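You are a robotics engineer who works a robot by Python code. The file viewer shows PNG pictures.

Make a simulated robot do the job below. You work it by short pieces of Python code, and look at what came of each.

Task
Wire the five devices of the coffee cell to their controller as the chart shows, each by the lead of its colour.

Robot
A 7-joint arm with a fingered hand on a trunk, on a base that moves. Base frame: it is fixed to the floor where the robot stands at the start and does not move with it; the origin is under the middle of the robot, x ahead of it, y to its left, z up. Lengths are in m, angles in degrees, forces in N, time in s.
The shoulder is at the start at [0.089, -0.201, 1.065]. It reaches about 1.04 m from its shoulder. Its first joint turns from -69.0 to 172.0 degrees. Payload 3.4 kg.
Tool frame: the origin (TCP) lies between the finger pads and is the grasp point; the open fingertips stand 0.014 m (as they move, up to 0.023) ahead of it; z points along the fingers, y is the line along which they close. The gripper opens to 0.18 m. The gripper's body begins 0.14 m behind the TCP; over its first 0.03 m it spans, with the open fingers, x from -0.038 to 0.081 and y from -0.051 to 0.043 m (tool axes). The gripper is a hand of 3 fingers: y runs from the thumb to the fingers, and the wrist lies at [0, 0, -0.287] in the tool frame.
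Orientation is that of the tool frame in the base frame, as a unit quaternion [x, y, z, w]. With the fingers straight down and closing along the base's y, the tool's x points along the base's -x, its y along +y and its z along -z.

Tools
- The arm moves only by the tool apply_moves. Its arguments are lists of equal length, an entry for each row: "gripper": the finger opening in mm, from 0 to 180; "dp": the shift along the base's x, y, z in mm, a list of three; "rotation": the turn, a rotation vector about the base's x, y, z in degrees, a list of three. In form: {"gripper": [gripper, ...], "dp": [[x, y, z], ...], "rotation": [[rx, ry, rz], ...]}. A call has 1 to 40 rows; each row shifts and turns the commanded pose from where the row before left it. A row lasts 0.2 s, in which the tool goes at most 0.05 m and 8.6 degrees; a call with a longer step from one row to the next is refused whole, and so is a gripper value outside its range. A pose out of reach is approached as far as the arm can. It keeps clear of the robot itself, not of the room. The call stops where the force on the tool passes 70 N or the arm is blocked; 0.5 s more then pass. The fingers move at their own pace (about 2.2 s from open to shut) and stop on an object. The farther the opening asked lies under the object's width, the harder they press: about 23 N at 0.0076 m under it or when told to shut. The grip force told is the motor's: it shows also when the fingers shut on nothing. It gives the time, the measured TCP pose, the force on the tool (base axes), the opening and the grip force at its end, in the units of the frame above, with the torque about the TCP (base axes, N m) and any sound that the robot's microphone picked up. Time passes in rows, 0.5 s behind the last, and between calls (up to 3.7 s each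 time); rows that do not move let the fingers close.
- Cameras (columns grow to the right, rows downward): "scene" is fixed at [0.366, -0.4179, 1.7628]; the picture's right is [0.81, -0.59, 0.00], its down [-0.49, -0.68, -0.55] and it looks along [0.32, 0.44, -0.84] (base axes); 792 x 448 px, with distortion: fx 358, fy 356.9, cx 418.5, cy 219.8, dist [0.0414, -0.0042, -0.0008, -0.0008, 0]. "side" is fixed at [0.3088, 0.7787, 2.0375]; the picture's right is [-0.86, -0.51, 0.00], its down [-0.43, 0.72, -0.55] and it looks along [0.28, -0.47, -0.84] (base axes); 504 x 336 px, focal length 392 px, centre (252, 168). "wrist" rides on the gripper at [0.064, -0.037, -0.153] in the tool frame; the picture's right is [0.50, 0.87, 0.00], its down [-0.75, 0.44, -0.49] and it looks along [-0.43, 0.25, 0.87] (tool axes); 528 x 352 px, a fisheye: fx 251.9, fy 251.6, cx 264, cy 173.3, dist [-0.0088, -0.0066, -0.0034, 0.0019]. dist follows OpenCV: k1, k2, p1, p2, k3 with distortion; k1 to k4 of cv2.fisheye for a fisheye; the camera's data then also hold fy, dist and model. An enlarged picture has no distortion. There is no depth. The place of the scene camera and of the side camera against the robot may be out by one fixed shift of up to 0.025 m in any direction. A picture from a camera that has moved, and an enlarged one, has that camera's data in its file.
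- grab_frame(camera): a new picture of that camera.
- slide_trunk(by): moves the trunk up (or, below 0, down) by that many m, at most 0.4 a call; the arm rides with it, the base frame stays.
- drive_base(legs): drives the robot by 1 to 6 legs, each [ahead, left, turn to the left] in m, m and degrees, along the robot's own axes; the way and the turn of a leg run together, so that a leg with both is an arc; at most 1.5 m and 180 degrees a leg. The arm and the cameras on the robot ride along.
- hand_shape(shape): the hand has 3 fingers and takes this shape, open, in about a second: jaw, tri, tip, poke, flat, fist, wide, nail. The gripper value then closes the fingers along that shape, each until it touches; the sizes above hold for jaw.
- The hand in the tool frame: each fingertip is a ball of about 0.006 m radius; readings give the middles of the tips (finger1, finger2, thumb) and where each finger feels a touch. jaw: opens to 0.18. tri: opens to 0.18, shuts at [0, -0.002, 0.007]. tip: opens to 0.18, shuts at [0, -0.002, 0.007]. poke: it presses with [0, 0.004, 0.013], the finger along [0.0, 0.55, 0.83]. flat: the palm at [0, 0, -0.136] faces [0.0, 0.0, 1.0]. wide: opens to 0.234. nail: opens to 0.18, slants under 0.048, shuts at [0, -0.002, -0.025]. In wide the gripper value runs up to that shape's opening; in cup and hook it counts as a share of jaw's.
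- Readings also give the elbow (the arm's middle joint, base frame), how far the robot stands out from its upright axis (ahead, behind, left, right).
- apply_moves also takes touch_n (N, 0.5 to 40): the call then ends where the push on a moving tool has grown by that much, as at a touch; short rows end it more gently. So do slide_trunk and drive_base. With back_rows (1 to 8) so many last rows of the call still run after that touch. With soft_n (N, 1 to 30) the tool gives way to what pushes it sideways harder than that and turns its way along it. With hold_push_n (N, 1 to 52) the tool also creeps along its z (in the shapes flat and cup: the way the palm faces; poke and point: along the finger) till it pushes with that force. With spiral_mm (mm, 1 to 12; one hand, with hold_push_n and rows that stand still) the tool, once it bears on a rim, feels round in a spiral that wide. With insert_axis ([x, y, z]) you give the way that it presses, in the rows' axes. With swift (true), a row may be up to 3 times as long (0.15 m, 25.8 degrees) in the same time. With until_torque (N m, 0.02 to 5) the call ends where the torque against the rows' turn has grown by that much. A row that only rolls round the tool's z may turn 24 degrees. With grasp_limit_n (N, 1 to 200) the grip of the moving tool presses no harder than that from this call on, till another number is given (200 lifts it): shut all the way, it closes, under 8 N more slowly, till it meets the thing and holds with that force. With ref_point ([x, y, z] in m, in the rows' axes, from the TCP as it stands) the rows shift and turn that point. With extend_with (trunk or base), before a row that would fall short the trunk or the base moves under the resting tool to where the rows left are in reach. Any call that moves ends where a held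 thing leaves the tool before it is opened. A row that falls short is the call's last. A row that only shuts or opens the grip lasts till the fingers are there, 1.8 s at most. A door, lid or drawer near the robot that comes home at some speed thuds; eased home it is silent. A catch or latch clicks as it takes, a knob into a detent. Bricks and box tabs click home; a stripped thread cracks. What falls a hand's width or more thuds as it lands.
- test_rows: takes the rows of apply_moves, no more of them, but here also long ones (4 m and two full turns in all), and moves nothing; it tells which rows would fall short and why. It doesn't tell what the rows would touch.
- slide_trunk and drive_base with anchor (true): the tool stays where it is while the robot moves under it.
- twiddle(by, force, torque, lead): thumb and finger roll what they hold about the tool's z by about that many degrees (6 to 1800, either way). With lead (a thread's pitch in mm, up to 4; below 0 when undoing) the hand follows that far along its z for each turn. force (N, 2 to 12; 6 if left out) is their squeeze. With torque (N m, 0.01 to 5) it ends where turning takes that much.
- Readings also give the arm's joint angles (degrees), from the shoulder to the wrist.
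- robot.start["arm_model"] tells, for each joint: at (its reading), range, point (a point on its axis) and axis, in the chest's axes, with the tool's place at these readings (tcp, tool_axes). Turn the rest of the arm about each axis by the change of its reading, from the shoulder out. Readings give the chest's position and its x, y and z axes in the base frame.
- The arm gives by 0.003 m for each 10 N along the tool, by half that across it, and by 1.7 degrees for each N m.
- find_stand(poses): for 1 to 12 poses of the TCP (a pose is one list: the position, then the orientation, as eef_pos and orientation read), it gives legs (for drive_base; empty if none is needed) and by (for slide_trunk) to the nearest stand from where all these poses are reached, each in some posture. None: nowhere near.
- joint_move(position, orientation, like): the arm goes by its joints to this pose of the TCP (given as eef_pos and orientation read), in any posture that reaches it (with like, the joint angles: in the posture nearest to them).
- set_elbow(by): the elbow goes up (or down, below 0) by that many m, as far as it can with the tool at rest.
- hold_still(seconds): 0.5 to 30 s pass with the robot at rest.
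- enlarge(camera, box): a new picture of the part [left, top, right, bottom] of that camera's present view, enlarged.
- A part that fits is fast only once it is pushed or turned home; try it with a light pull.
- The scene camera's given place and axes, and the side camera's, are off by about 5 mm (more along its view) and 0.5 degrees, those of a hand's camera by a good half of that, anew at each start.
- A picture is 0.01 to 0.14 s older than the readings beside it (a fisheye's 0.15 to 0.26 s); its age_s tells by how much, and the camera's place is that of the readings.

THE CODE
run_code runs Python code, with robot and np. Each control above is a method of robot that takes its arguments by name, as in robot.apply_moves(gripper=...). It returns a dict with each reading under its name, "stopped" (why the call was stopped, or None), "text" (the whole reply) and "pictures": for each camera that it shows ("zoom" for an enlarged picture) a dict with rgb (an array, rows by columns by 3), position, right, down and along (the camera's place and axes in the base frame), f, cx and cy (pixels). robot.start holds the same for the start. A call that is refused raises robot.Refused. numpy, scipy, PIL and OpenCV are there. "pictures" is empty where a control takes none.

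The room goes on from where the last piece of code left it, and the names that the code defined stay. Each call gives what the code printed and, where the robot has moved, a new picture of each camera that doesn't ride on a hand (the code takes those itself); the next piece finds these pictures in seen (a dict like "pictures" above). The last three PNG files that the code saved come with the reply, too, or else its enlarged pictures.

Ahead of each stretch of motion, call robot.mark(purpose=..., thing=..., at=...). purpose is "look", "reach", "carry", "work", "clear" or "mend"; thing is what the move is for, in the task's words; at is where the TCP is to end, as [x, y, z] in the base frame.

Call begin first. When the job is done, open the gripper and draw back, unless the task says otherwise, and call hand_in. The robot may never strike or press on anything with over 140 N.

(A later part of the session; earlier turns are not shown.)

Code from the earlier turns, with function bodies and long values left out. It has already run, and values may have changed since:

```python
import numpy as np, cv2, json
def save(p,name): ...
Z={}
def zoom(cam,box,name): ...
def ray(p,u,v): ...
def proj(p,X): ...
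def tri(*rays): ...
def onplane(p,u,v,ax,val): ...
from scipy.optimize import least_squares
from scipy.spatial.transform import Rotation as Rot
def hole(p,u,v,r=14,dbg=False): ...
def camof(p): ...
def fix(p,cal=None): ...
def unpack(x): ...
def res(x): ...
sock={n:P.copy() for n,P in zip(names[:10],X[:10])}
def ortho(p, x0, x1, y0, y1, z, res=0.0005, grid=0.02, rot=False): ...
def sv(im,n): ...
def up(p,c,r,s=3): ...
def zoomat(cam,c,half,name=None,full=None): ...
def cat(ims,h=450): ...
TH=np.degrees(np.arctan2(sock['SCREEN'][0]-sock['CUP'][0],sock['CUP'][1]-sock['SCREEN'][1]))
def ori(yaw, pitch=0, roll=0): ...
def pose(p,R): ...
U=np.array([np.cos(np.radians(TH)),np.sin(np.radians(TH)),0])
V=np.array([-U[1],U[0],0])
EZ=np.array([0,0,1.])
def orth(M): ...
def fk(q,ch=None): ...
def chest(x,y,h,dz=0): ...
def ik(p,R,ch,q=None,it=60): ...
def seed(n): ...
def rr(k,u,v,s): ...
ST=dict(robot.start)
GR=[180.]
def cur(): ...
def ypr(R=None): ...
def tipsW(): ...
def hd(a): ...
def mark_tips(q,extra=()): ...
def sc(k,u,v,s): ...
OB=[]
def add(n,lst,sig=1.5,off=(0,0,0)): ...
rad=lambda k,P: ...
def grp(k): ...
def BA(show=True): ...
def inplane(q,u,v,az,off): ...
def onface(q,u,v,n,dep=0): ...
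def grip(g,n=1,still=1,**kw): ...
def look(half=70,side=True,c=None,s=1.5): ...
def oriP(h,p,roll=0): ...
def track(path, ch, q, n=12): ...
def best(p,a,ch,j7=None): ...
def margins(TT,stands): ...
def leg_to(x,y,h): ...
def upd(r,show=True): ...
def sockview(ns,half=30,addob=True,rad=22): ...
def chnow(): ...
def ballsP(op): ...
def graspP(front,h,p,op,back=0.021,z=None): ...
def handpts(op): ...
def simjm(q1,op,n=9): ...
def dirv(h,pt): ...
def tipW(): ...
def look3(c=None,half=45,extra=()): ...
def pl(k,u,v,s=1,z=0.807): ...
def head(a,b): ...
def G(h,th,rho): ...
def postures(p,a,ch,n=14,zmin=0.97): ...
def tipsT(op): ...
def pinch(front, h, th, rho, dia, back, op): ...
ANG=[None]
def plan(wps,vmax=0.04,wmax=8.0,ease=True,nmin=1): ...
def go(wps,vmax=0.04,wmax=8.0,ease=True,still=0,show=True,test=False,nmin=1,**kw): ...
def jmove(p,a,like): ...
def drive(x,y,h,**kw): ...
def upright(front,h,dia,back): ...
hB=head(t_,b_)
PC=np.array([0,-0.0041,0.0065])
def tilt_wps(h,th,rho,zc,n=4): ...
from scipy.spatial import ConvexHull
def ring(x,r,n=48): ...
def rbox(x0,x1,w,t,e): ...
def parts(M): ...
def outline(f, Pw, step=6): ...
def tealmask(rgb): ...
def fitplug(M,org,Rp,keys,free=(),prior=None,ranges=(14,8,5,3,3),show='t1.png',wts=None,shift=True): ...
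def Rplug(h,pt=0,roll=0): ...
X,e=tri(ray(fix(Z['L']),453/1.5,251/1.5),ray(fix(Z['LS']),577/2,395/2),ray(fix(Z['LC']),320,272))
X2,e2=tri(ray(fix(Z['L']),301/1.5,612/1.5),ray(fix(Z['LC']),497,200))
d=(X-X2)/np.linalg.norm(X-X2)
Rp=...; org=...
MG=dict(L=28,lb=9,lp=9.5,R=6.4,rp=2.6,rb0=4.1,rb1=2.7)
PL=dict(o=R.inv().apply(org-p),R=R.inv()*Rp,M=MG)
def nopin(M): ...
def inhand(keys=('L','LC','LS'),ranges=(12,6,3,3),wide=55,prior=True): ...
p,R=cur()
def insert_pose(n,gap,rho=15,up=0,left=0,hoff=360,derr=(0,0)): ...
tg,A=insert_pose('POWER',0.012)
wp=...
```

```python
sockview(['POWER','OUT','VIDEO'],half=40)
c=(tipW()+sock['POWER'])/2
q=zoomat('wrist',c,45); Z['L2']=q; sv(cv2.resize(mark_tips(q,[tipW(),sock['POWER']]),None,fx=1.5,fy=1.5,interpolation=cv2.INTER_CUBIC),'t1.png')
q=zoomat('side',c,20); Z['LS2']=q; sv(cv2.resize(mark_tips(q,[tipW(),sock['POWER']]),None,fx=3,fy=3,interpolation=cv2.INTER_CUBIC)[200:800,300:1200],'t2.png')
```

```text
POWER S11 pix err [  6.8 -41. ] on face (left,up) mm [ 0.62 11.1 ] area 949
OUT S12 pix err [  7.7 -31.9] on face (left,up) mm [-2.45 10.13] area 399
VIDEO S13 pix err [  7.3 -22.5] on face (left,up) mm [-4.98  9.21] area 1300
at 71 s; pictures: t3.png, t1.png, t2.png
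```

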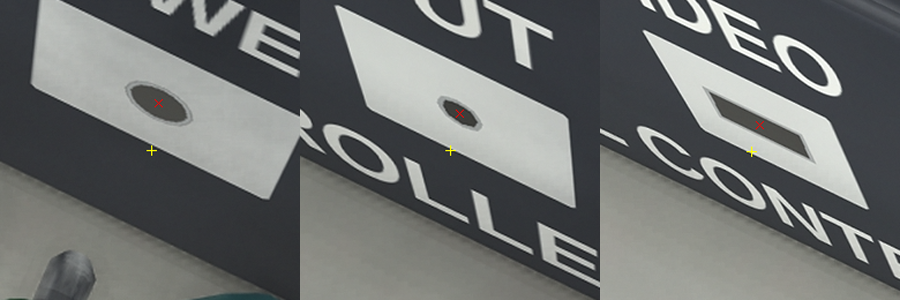

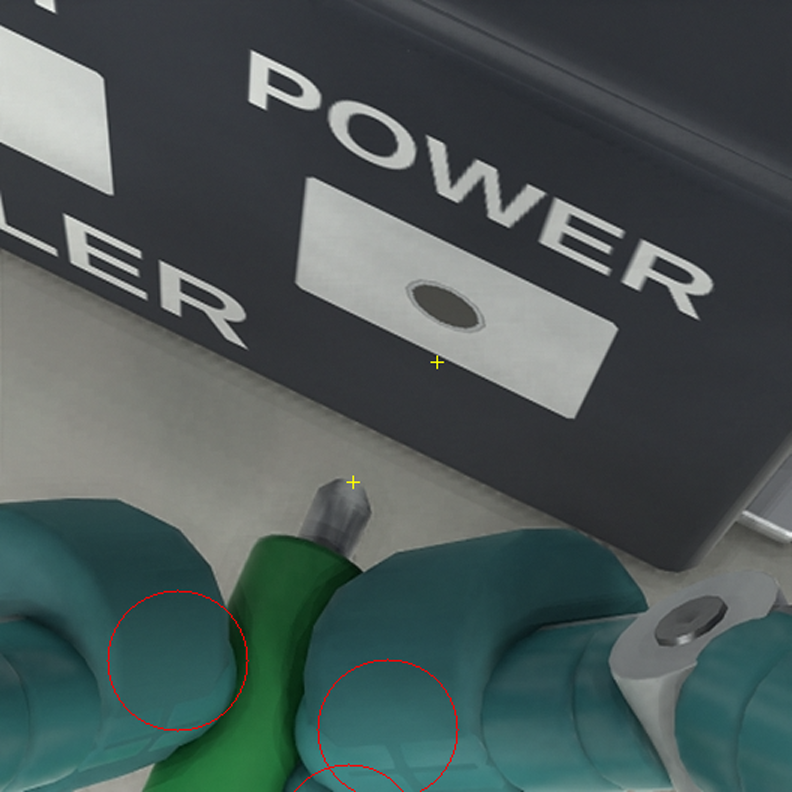

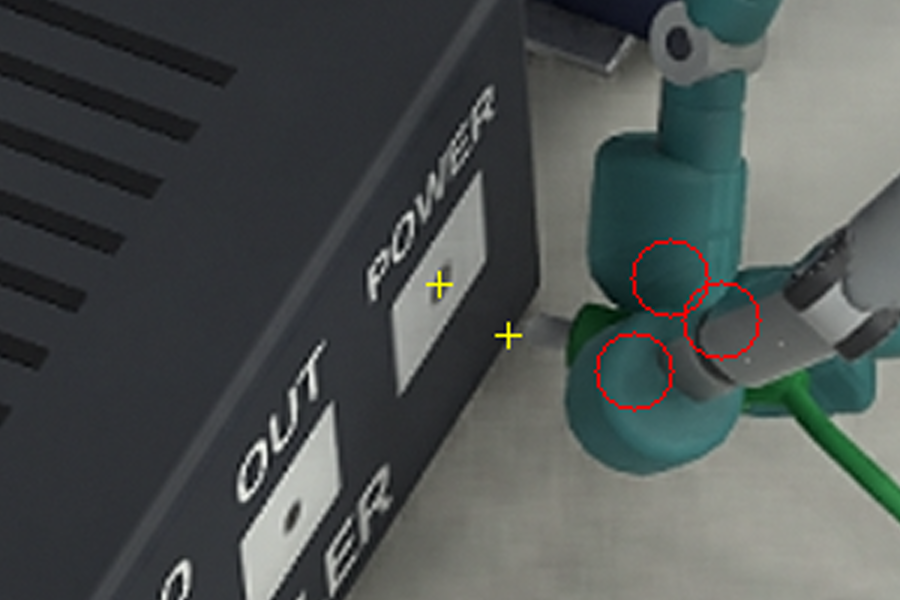

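```python
PLATE=dict(W=30.0,H=24.0)
def locate(ns,free=False,half=34,show='t3.png',init=None,extra=None):
    """shift (and slight turn) of the socket row as the wrist camera sees it; returns socket places in the readings' frame"""
    full=robot.grab_frame(camera='wrist')['pictures']['wrist']; Q=[]; d0=np.zeros(3) if init is None else np.array(init)
    for n in ns:
        u,v=proj(fix(full),sock[n]+d0)[0]
        if 8<u<520 and 8<v<344: Q.append((n,zoomat('wrist',sock[n]+d0,half,full=full)))
    c0=sock[ns[0]]; cam=fix(full)['position']
    def world(x,n,a,b):
        W_,H_=PLATE['W']+x[6],PLATE['H']+x[7]
        P=sock[n]+np.outer(a,V)*W_/2000+np.outer(b,EZ)*H_/2000
        return c0+Rot.from_rotvec(x[3:6]/100).apply(P-c0)+x[:3]/1000
    s=np.linspace(-0.85,0.85,14); o=np.ones_like(s); A_=np.r_[s,s,o,-o]; B_=np.r_[o,-o,s,s]; dA=np.r_[o,o,0*o,0*o]*0.01; dB=np.r_[0*o,0*o,o,o]*0.01
    x=np.r_[d0*1000,np.zeros(5)]; G_=[cv2.GaussianBlur(q['rgb'].min(2).astype(np.float32),(0,0),1.0) for n,q in Q]; TM=[cv2.dilate(tealmask(q['rgb']).astype(np.uint8),np.ones((7,7),np.uint8)) for n,q in Q]
    # coarse: slide the outline over the first picture
    def normals(f,x,n):
        uv=proj(f,world(x,n,A_,B_)); t=proj(f,world(x,n,A_+dA,B_+dB))-uv; t/=np.linalg.norm(t,axis=1)[:,None]; nn=np.c_[t[:,1],-t[:,0]]
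        return uv,nn*np.sign(((uv-uv.mean(0))*nn).sum(1))[:,None]
    def samp(g,xy): return cv2.remap(g,xy[...,0].astype(np.float32),xy[...,1].astype(np.float32),cv2.INTER_LINEAR,borderMode=cv2.BORDER_REPLICATE)
    f=fix(Q[0][1]); uv,nn=normals(f,x,Q[0][0]); sh=np.array([(i,j) for i in range(-80,81,2) for j in range(-80,81,2)])
    scv=np.clip(samp(G_[0],uv[None]+sh[:,None]-6*nn)-samp(G_[0],uv[None]+sh[:,None]+6*nn),-60,60).mean(1); b=sh[scv>scv.max()-1.5].mean(0)
    k=(c0+d0-f['position'])@f['along']/f['f']; x[:3]+=(f['right']*b[0]+f['down']*b[1])*k*1000
    for rg in (16,8,4,3):
        D=[]
        for (n,q),g,tm in zip(Q,G_,TM):
            f=fix(q); uv,nn=normals(f,x,n); ts=np.arange(-rg,rg+.01,0.5); pr=samp(g,uv[:,None]+ts[None,:,None]*nn[:,None]); gr=-np.gradient(pr,axis=1)*2; m=gr.argmax(1); ok=(m>0)&(m<len(ts)-1)&(gr.max(1)>8)
            m=np.clip(m,1,len(ts)-2); i=np.arange(len(m)); dt=0.25*(gr[i,m-1]-gr[i,m+1])/np.minimum(gr[i,m-1]-2*gr[i,m]+gr[i,m+1],-1e-6); e=uv+nn*(ts[m]+np.clip(dt,-.5,.5))[:,None]
            ok&=(e.min(1)>3)&(e.max(1)<524); ok&=tm[np.clip(e[:,1].astype(int),0,527),np.clip(e[:,0].astype(int),0,527)]==0; D.append((n,f,e,nn,ok))
        def res(x): return np.r_[np.concatenate([((proj(f,world(x,n,A_,B_))-e)*nn).sum(1)[ok]/0.6 for n,f,e,nn,ok in D]),x[:3]/5*3,x[3:6]/0.8*3,x[6:]/(3 if free else 0.02)]
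        s_=least_squares(res,x,loss='soft_l1',f_scale=1.5); x=s_.x
    out=[]
    for (n,q),(_,f,e,nn,ok) in zip(Q,D):
        im=q['rgb'].copy()
        for u,k in zip(proj(f,world(x,n,A_,B_)),ok): cv2.circle(im,(int(round(u[0])),int(round(u[1]))),2,(255,0,255) if k else (0,0,255),-1)
        u=proj(f,world(x,n,np.zeros(1),np.zeros(1)))[0]; cv2.drawMarker(im,(int(round(u[0])),int(round(u[1]))),(255,255,0),cv2.MARKER_CROSS,9,1); out.append(im)
    if show: sv(cat(out,400),show)
    print('locate',ns[0],'shift (in,left,up) mm',np.round([x[:3]@U,x[:3]@V,x[2]],2),'turn deg',np.degrees(x[3:6]/100).round(2),'size',(PLATE['W']+x[6]).round(2),(PLATE['H']+x[7]).round(2),'med res %.2f'%np.median(np.abs(s_.fun)*0.6),[int(d[4].sum()) for d in D])
    if free: PLATE['W']+=x[6]; PLATE['H']+=x[7]
    return c0+x[:3]/1000,Rot.from_rotvec(x[3:6]/100)
SK,RK=locate(['POWER','OUT','VIDEO','IN'],free=True)
SK,RK=locate(['POWER','OUT','VIDEO','IN'],free=True,init=SK-sock['POWER'])
locate(['POWER'],show=None,init=SK-sock['POWER'])
inhand(keys=('L',)); d=tipW()-SK; print('tip rel (in,left,up)',np.round([d@U*1000,d@V*1000,d[2]*1000],2))
```

```text
locate POWER shift (in,left,up) mm [ 5.6   1.56 -0.26] turn deg [-0.41 -0.11  0.31] size 30.14 21.84 med res 0.30 [56, 56, 56, 56]
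locate POWER shift (in,left,up) mm [ 5.66  1.57 -0.38] turn deg [-0.39 -0.15  0.32] size 30.16 21.89 med res 0.27 [56, 56, 56, 56]
locate POWER shift (in,left,up) mm [ 5.6   1.56 -0.22] turn deg [-0.16 -0.18  0.33] size 30.16 21.89 med res 0.07 [56]
front [0.8733 0.0031 0.8382] heading 11.1 pitch -5.7  pts [55] med res 0.44 offs mm [] {}
tool: front [ 8.9045 -5.026  20.8697] theta 41.7 skew -0.7 | tips behind front [14.  21.4 15.2] tips above axis [9.8 2.3 4.5]
tip rel (in,left,up) [-18.46   0.45  -2.75]
at 71 s; pictures: t3.png, t1.png
```

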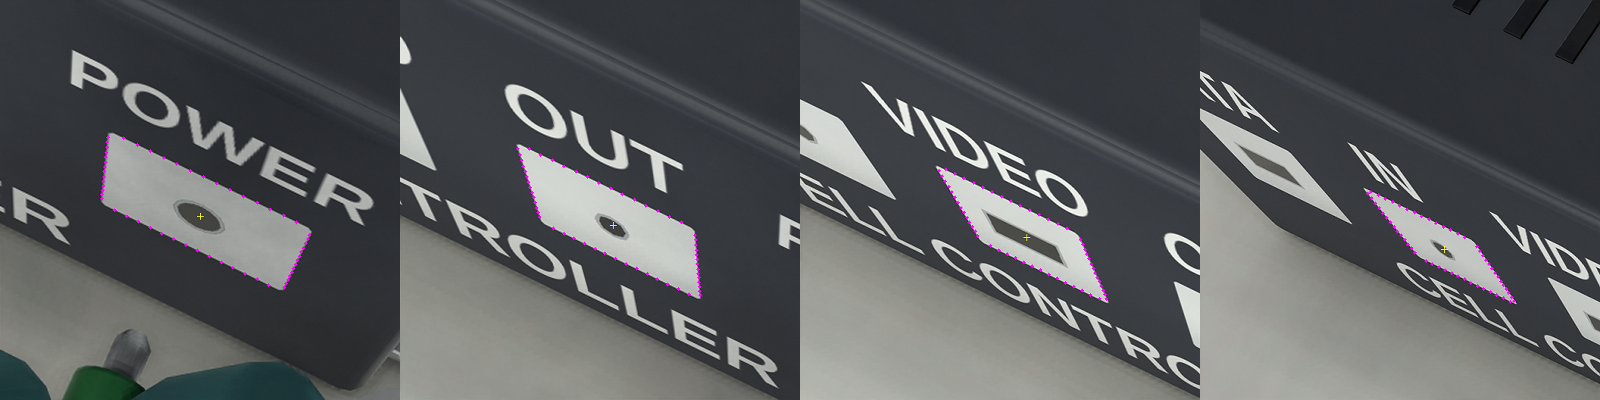

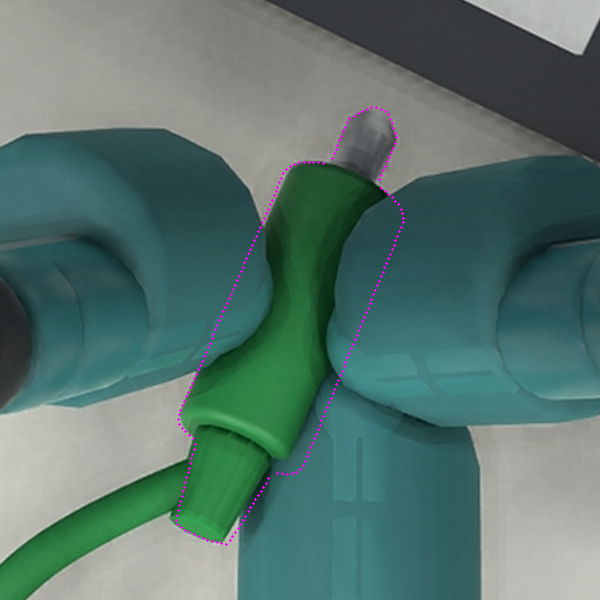

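```python
_fix0=fix
def fix(p,cal=None):
    q=_fix0(p,cal)
    if 'shift' in p: q['position']=q['position']+p['shift']
    return q
def tie(k,n,SK):
    # move a fixed camera's picture into the frame in which the wrist camera saw socket n at SK
    q=Z[k]; q.pop('shift',None); u,v=proj(fix(q),sock[n])[0]; g=cv2.GaussianBlur(q['rgb'].min(2).astype(np.float32),(0,0),0.8)
    s=np.linspace(-0.85,0.85,12); o=np.ones_like(s); P=sock[n]+np.outer(np.r_[s,s,o,-o],V)*0.015+np.outer(np.r_[o,-o,s,s],EZ)*0.011
    uv=proj(fix(q),P); t=proj(fix(q),P+np.vstack([np.outer(np.r_[o,o],V),np.outer(np.r_[o,o],EZ)])*1e-4)-uv; t/=np.linalg.norm(t,axis=1)[:,None]; nn=np.c_[t[:,1],-t[:,0]]; nn*=np.sign(((uv-uv.mean(0))*nn).sum(1))[:,None]
    sh=np.array([(i,j) for i in np.arange(-8,8.1,.25) for j in np.arange(-8,8.1,.25)]); sm=lambda xy:cv2.remap(g,xy[...,0].astype(np.float32),xy[...,1].astype(np.float32),cv2.INTER_LINEAR)
    scv=(sm(uv[None]+sh[:,None]-nn)-sm(uv[None]+sh[:,None]+nn)).mean(1); b=sh[scv.argmax()]; f=fix(q); kk=(sock[n]-f['position'])@f['along']/f['f']
    q['shift']=SK-sock[n]-(f['right']*b[0]+f['down']*b[1])*kk; print(k,'tied',b,round(float(scv.max())))
def big(k,c,hwmm=25,N=700,pts=()):
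    f=fix(Z[k]); cen=proj(f,c)[0]; s=N/(2*hwmm/1000*f['f']/((c-f['position'])@f['along'])); A_=np.array([[s,0,N/2-cen[0]*s],[0,s,N/2-cen[1]*s]])
    im=cv2.warpAffine(Z[k]['rgb'],A_,(N,N),flags=cv2.INTER_CUBIC); im=cv2.normalize(im,None,0,255,cv2.NORM_MINMAX)
    p,R=cur(); Pw=[p+R.apply(PL['o']+PL['R'].apply(P)) for P in parts(PL['M'])]
    for q in outline(f,Pw,12/s): u=A_@np.r_[q[5],1]; cv2.circle(im,(int(round(u[0])),int(round(u[1]))),1,(255,0,255),-1)
    for P in pts: u=A_@np.r_[proj(f,P)[0],1]; cv2.drawMarker(im,(int(round(u[0])),int(round(u[1]))),(255,255,0),cv2.MARKER_CROSS,11,1)
    return im
tie('LS2','POWER',SK); c=tipW()-0.008*U
sv(np.hstack([big('LS2',c,36,800,[SK]),big('L',c,36,800,[SK])]),'t1.png')
```

```text
LS2 tied [-0.25  0.  ] 73
at 71 s; pictures: t1.png
```

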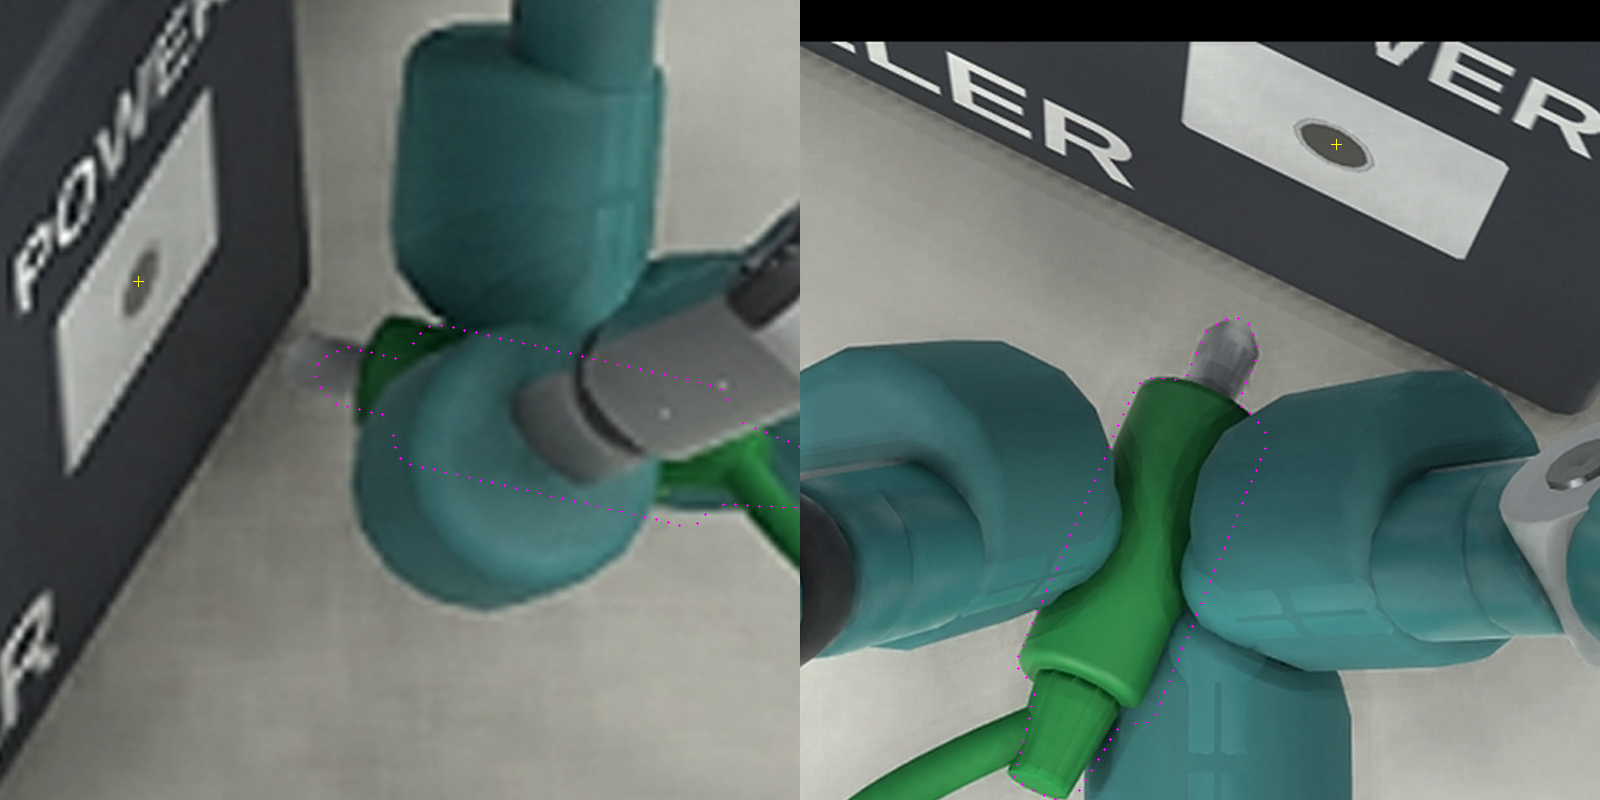

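```python
OB[:]=[o for o in OB if o[1] not in('S11','S12','S13')]
PLATE.update(W=30.1,H=21.9)
r=upd(robot.hold_still(seconds=0.6))
SK,RK=locate(['POWER','OUT','VIDEO','IN'],show=None)
inhand(keys=('L',))
def rel(): d=tipW()-SK; print('tip rel (in,left,up)',np.round([d@U*1000,d@V*1000,d[2]*1000],2))
rel(); c=tipW()-0.008*U; Z['LS2']=zoomat('side',c,20); tie('LS2','POWER',SK)
sv(np.hstack([big('LS2',c,36,800,[SK]),big('L',c,36,800,[SK])]),'t1.png')
```

```text
stopped: None | ypr [-171.1  -35.8  -15.1]
clock: 72.0
eef_pos: [0.8556, -0.0076, 0.8482]
ft_force: [-0.4, -0.9, -0.3]
mean force: [-0.01, 0.41, -0.04]
moment: [0.03, 0.0, 0.01]
opening: 0.0133
grasp_force: 6.1
fingertips: [[0.0051, 0.0043, 0.0043], [-0.0054, 0.0067, 0.005], [0.0005, -0.0138, 0.0073]]
touch: [-, [-0.0025, 0.0033, 0.0047], [-0.0016, -0.0105, 0.0082]]
joint angles: [-30.6, 131.9, 33.0, 106.4, -98.9, 36.8, -11.2]
elbow: [0.5603, -0.3795, 1.2443]
robot x, y, heading: [0.1073, -0.0529, 22.8]
locate POWER shift (in,left,up) mm [2.04 0.65 0.31] turn deg [-0.43  0.23 -0.05] size 30.13 21.9 med res 0.30 [56, 56, 56, 56]
front [0.8742 0.0031 0.8361] heading 8.9 pitch -2.5  pts [59] med res 0.54 offs mm [] {}
tool: front [ 8.2579 -4.2927 22.7846] theta 38.2 skew 0.6 | tips behind front [13.8 21.6 15.8] tips above axis [12.6  5.5  7.4]
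tip rel (in,left,up) [-13.86   0.93  -5.03]
LS2 tied [-0.25  0.  ] 73
at 72 s; pictures: scene, side, t1.png
```

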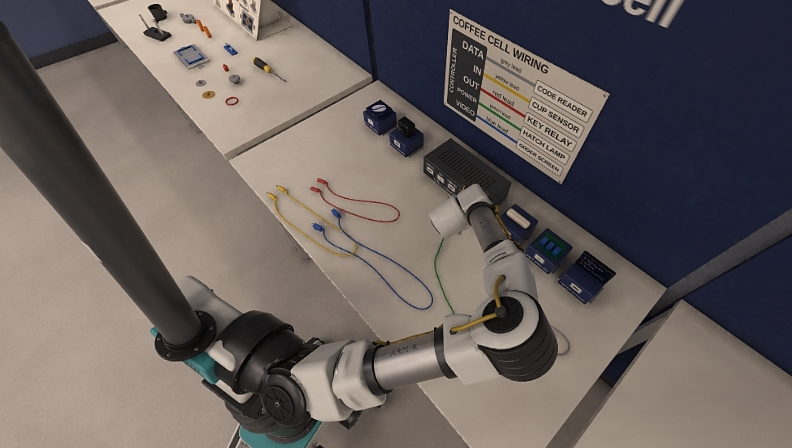

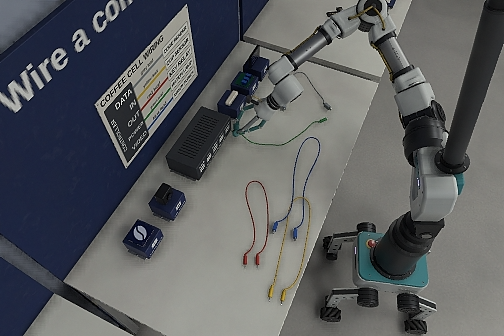

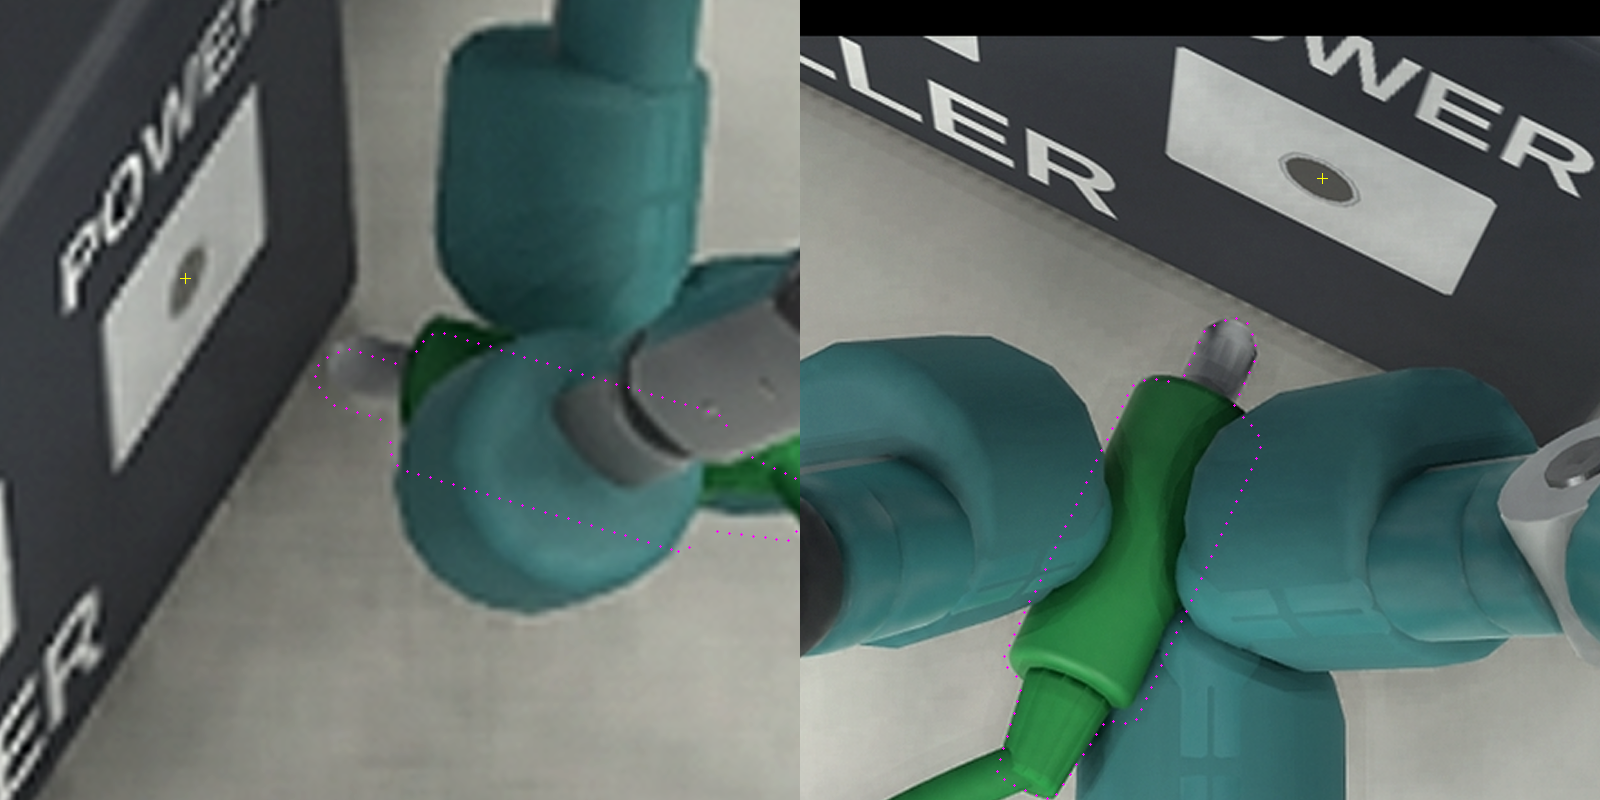

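```python
o_,R_,MG2=fitplug(MG,[0.5118,-0.336,0.807],Rplug(186.2),['H6','H4'],free=('L','lb','R','rb0','rb1','lp'),show='t2.png',ranges=(10,6,3,3),prior=lambda o,Rx,M:[(o[2]-0.807)/0.0004,Rx.apply([1,0,0])[2]/0.005])
PL['M']=MG2
def inhand2(keys,ranges=(10,6,3,3),show='t1.png',shift=False):
    p,R=cur(); o,Rp,_=fitplug(PL['M'],p+R.apply(PL['o']),R*PL['R'],list(keys),ranges=ranges,shift=shift,show=show); setPL(o,Rp)
def setPL(o,Rp):
    p,R=cur(); T_=np.array(ST['fingertips']); PL['o']=R.inv().apply(o-p); PL['R']=R.inv()*Rp; d=PL['R'].apply([1,0,0]); PL['d']=d; PL['tip']=PL['o']+d*PL['M']['lp']/1000
    w=np.array([-d[2],0,d[0]]); w/=np.linalg.norm(w)
    print('tool: front',PL['o']*1000,'theta %.1f'%np.degrees(np.arctan2(d[2],d[0])),'skew %.1f'%np.degrees(np.arcsin(d[1])),'| tips behind front',((PL['o']-T_)@d*1000).round(1),'tips above axis',((PL['o']-T_)@w*1000).round(1))
p,R=cur(); cam=fix(Z['L'])['position']; o=p+R.apply(PL['o']); setPL(o+0.003*(cam-o)/np.linalg.norm(cam-o),R*PL['R'])
inhand2(['L','LS2']); rel()
sv(np.hstack([big('LS2',c,30,800,[SK]),big('L',c,30,800,[SK])]),'t3.png')
```

```text
front [ 0.5114 -0.3365  0.807 ] heading 185.8 pitch 0.0  pts [84, 99] med res 0.30 offs mm [[-0.9, 0.1]] {'L': np.float64(28.01), 'lb': np.float64(9.19), 'R': np.float64(5.88), 'rb0': np.float64(3.84), 'rb1': np.float64(2.71), 'lp': np.float64(9.34)}
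tool: front [ 9.175  -4.8426 19.9817] theta 38.2 skew 0.6 | tips behind front [12.8 20.6 14.7] tips above axis [9.8 2.8 4.6]
front [0.8735 0.0029 0.8393] heading 9.3 pitch -7.7  pts [55, 14] med res 0.16 offs mm [[0.0, 0.0]] {}
tool: front [ 9.4945 -4.9826 19.8864] theta 43.3 skew 1.6 | tips behind front [13.6 20.7 15.4] tips above axis [8.3 0.6 3. ]
tip rel (in,left,up) [-14.79   0.81  -2.72]
at 72 s; pictures: t2.png, t1.png, t3.png
```

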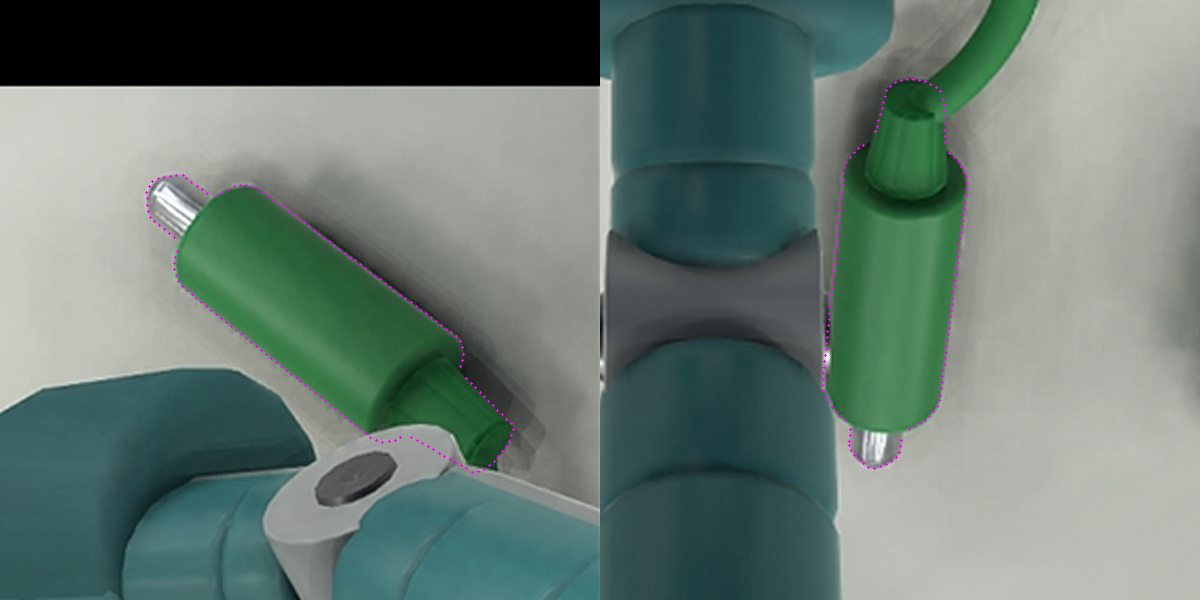

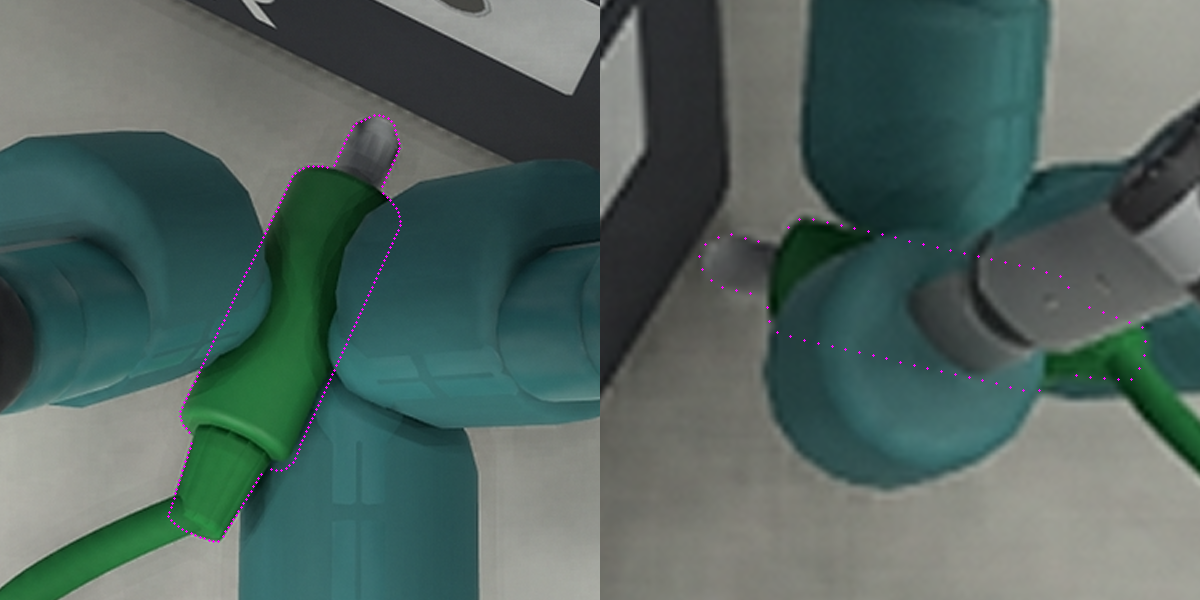

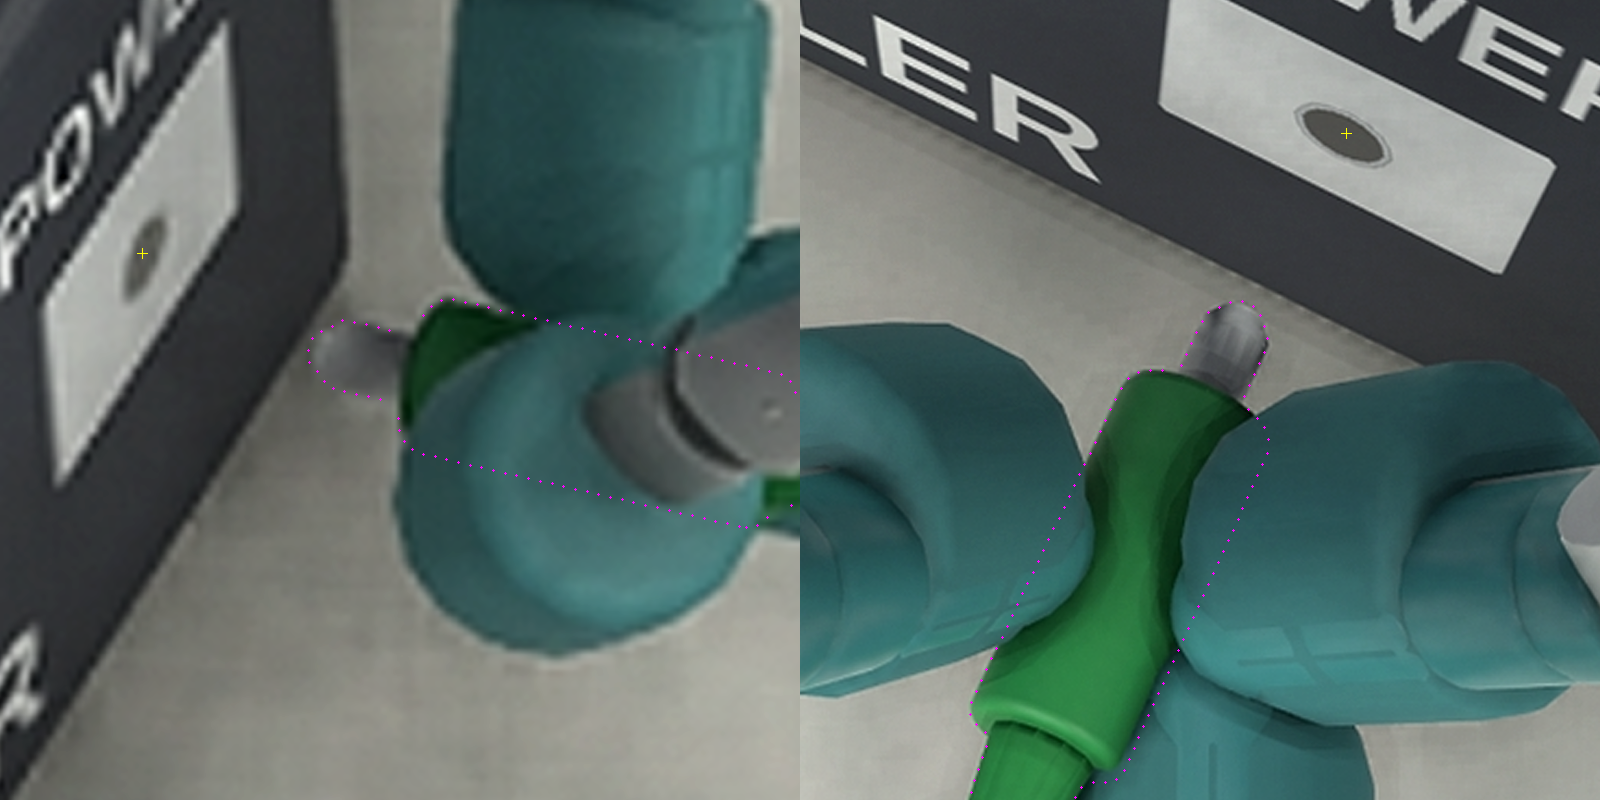

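```python
def insert_pose(SKp,gap,rho=15,up=0,left=0,derr=(0,0),a0=None):
    tgt=dirv(TH+derr[0],derr[1]); h0=(ANG[0][0]+180) if a0 is None else a0
    x=least_squares(lambda x:ori(*G(x[0],x[1],rho)).apply(PL['d'])-tgt,[h0,38]).x; a=G(x[0],x[1],rho)
    return SKp-gap*U+up*EZ+left*V-ori(*a).apply(PL['tip']),np.array(a)
def measure(ns,side=True,init=None,show=True):
    global SK
    SK,RK=locate(ns,show=None,init=(SK-sock[ns[0]]) if init is None else init)
    p,R=cur(); c=tipW()-0.010*U; Z['L']=zoomat('wrist',c-0.006*U,55); keys=['L']
    if side: Z['LS2']=zoomat('side',c,20); tie('LS2',ns[0],SK); keys.append('LS2')
    inhand2(keys,show=None); rel()
    if show: sv(np.hstack([big(k,c-0.004*U,32,700,[SK]) for k in keys]),'t1.png')
tg,A=insert_pose(SK,0.003); print(tg,A)
r=go([(tg,A,None)],vmax=0.006,wmax=3,still=3); measure(['POWER','OUT','VIDEO'])
```

```text
[ 0.8657 -0.0058  0.847 ] [187.9678 -43.7186 -15.    ]
stopped: None | ypr [-171.8  -43.6  -14.8]
clock: 73.6
eef_pos: [0.8644, -0.0076, 0.8475]
ft_force: [-0.3, 0.3, 0.8]
mean force: [-0.36, -0.12, 0.1]
moment: [-0.02, -0.03, 0.0]
opening: 0.0134
grasp_force: 5.8
fingertips: [[0.0051, 0.0043, 0.0043], [-0.0054, 0.0067, 0.005], [0.0005, -0.0138, 0.0073]]
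touch: [-, [-0.0036, 0.0029, 0.0046], [0.0001, -0.0099, 0.0087]]
joint angles: [-32.0, 133.1, 35.1, 111.6, -118.8, 40.2, 9.1]
elbow: [0.5642, -0.3693, 1.2429]
robot x, y, heading: [0.1072, -0.0529, 22.8]
locate POWER shift (in,left,up) mm [ 2.   -0.35 -0.83] turn deg [-0.38  0.24 -0.08] size 30.13 21.91 med res 0.16 [44, 56, 56]
LS2 tied [-0.25  0.  ] 57
front [0.884  0.0022 0.8407] heading 6.5 pitch -1.7  pts [55, 15] med res 0.37 offs mm [[-0.0, 0.0]] {}
tool: front [ 9.278  -4.9447 20.3832] theta 44.8 skew 2.1 | tips behind front [14.  20.8 15.8] tips above axis [8.5 0.6 3.1]
tip rel (in,left,up) [-4.33 -0.42  0.81]
at 74 s; pictures: scene, side, t1.png
```

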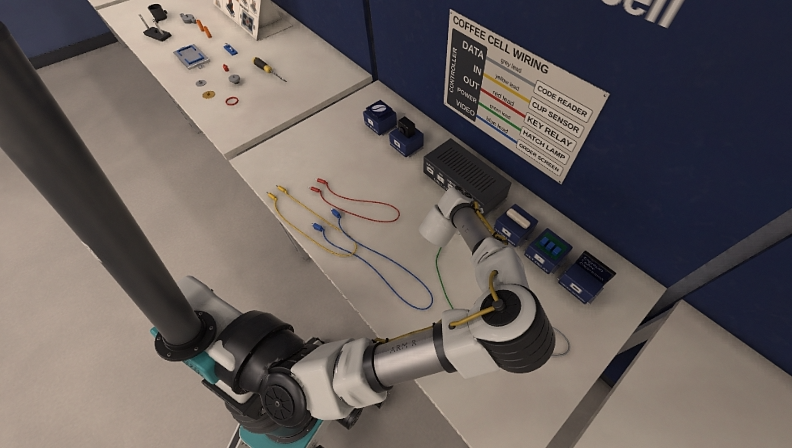

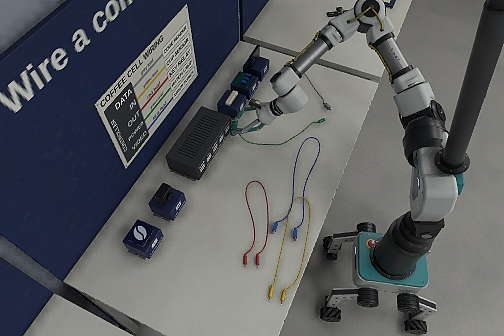

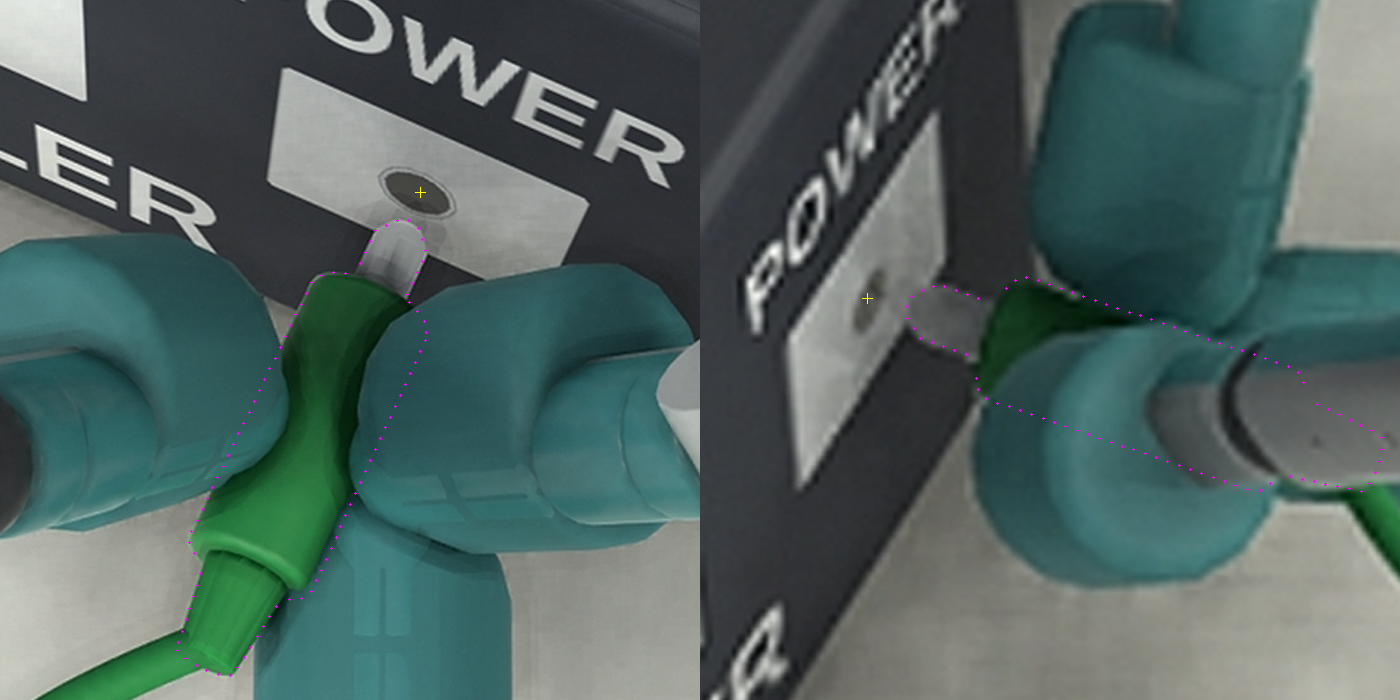

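```python
def push(dist,step=0.0015,corr=(0,0),still=0,show=True,**kw):
    n=max(1,int(np.ceil(abs(dist)/step))); dp=np.tile(U*dist/n*1000,(n,1)); m=min(2,n); dp[:m]+=(V*corr[0]+EZ*corr[1])/m
    dp=np.vstack([dp,np.zeros((still,3))])
    r=robot.apply_moves(gripper=[GR[0]]*len(dp),dp=dp.tolist(),rotation=[[0,0,0]]*len(dp),**kw); upd(r,show)
    F=np.array(r.get('mean force',r['ft_force'])); print('F(in,left,up)',np.round([F@U,F@V,F[2]],1)); rel(); return r
robot.mark(purpose='work',thing='green lead plug into POWER socket',at=[float(x) for x in insert_pose(SK,-0.0095)[0]])
r=push(0.0145,corr=(0.5,-0.6),touch_n=4)
measure(['OUT','VIDEO','IN'],side=False,init=SK-sock['POWER'],show=False); SK=SK-sock['OUT']+sock['POWER']; rel()
c=SK-0.012*U; Z['LS2']=zoomat('side',c,20); tie('LS2','POWER',SK); sv(np.hstack([big(k,c,32,700,[SK]) for k in('L','LS2')]),'t1.png')
```

```text
stopped: stopped in row 6: the held thing left the tool; the commanded pose is now the measured one | ypr [-171.8  -43.6  -14.8]
clock: 75.2
eef_pos: [0.8697, -0.0067, 0.8488]
ft_force: [0.4, 0.1, 0.5]
moment: [-0.02, 0.02, 0.0]
opening: 0.0009
grasp_force: 0.2
fingertips: [[0.0048, 0.0037, 0.0081], [-0.0045, 0.0031, 0.0074], [0.0, -0.0077, 0.0069]]
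joint angles: [-32.3, 133.4, 35.0, 110.6, -118.2, 39.6, 8.4]
elbow: [0.568, -0.369, 1.242]
robot x, y, heading: [0.1073, -0.0529, 22.8]
F(in,left,up) [0.4 0.1 0.5]
tip rel (in,left,up) [ 1.03 -0.11  2.11]
locate OUT shift (in,left,up) mm [-0.88 -1.06  0.11] turn deg [-0.48  0.19 -0.16] size 30.11 21.91 med res 0.31 [56, 56, 56]
front [0.8832 0.0012 0.8539] heading 3.1 pitch 26.5  pts [17] med res 0.11 offs mm [] {}
tool: front [12.8488 -7.018   7.4633] theta 16.7 skew -2.1 | tips behind front [ 7.9 17.  12.4] tips above axis [-2.9 -4.9 -3.2]
tip rel (in,left,up) [ -3.44 -51.11  17.57]
tip rel (in,left,up) [-3.37 -1.13 17.56]
LS2 tied [-0.25  0.  ] 49
at 75 s; pictures: scene, side, t1.png
```

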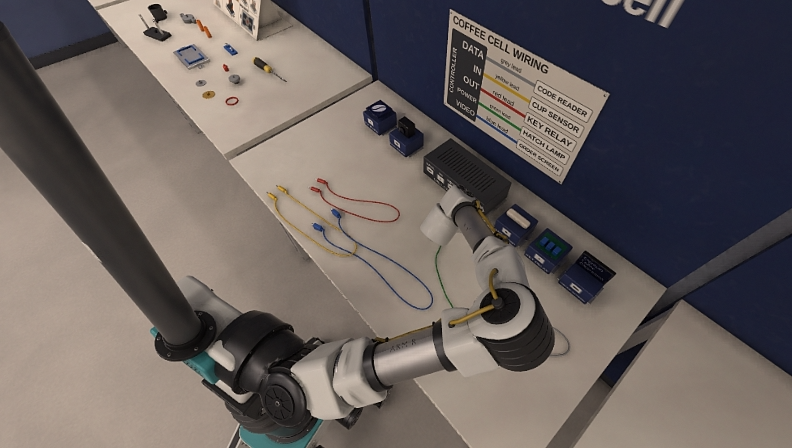

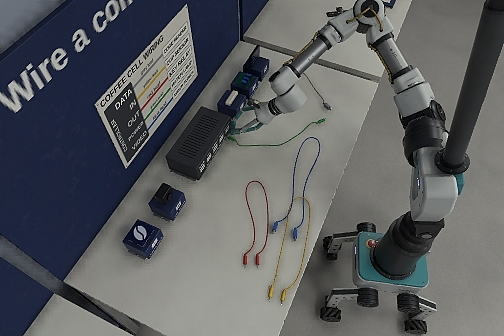

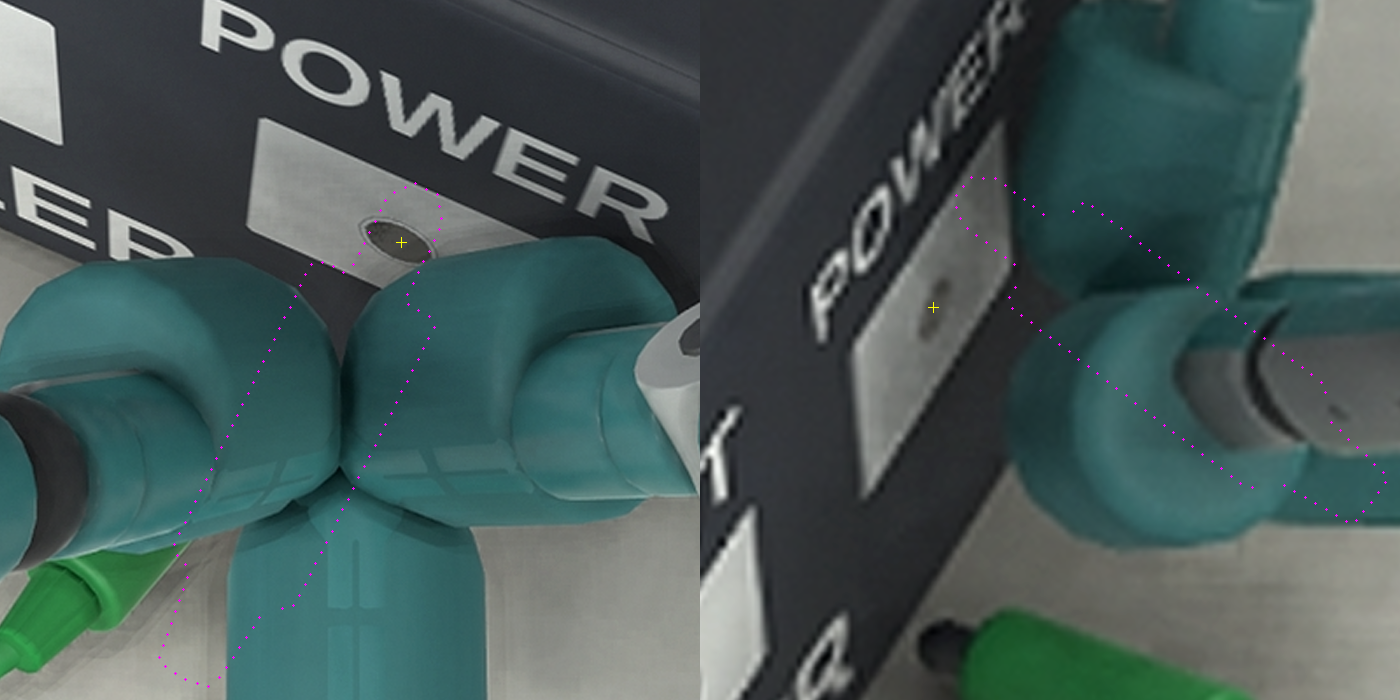

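```python
c=sock['POWER']-0.035*U; c[2]=0.807
Z['L']=zoomat('wrist',c,70); Z['LS']=zoomat('side',c,24); sv(cv2.resize(Z['L']['rgb'],None,fx=1.5,fy=1.5),'t1.png'); sv(cv2.resize(Z['LS']['rgb'],None,fx=2,fy=2),'t2.png')
Z['LS3']=zoomat('side',[0.68,-0.2,0.807],62,'t3')
```

```text
at 75 s; pictures: t1.png, t2.png, t3.png
```

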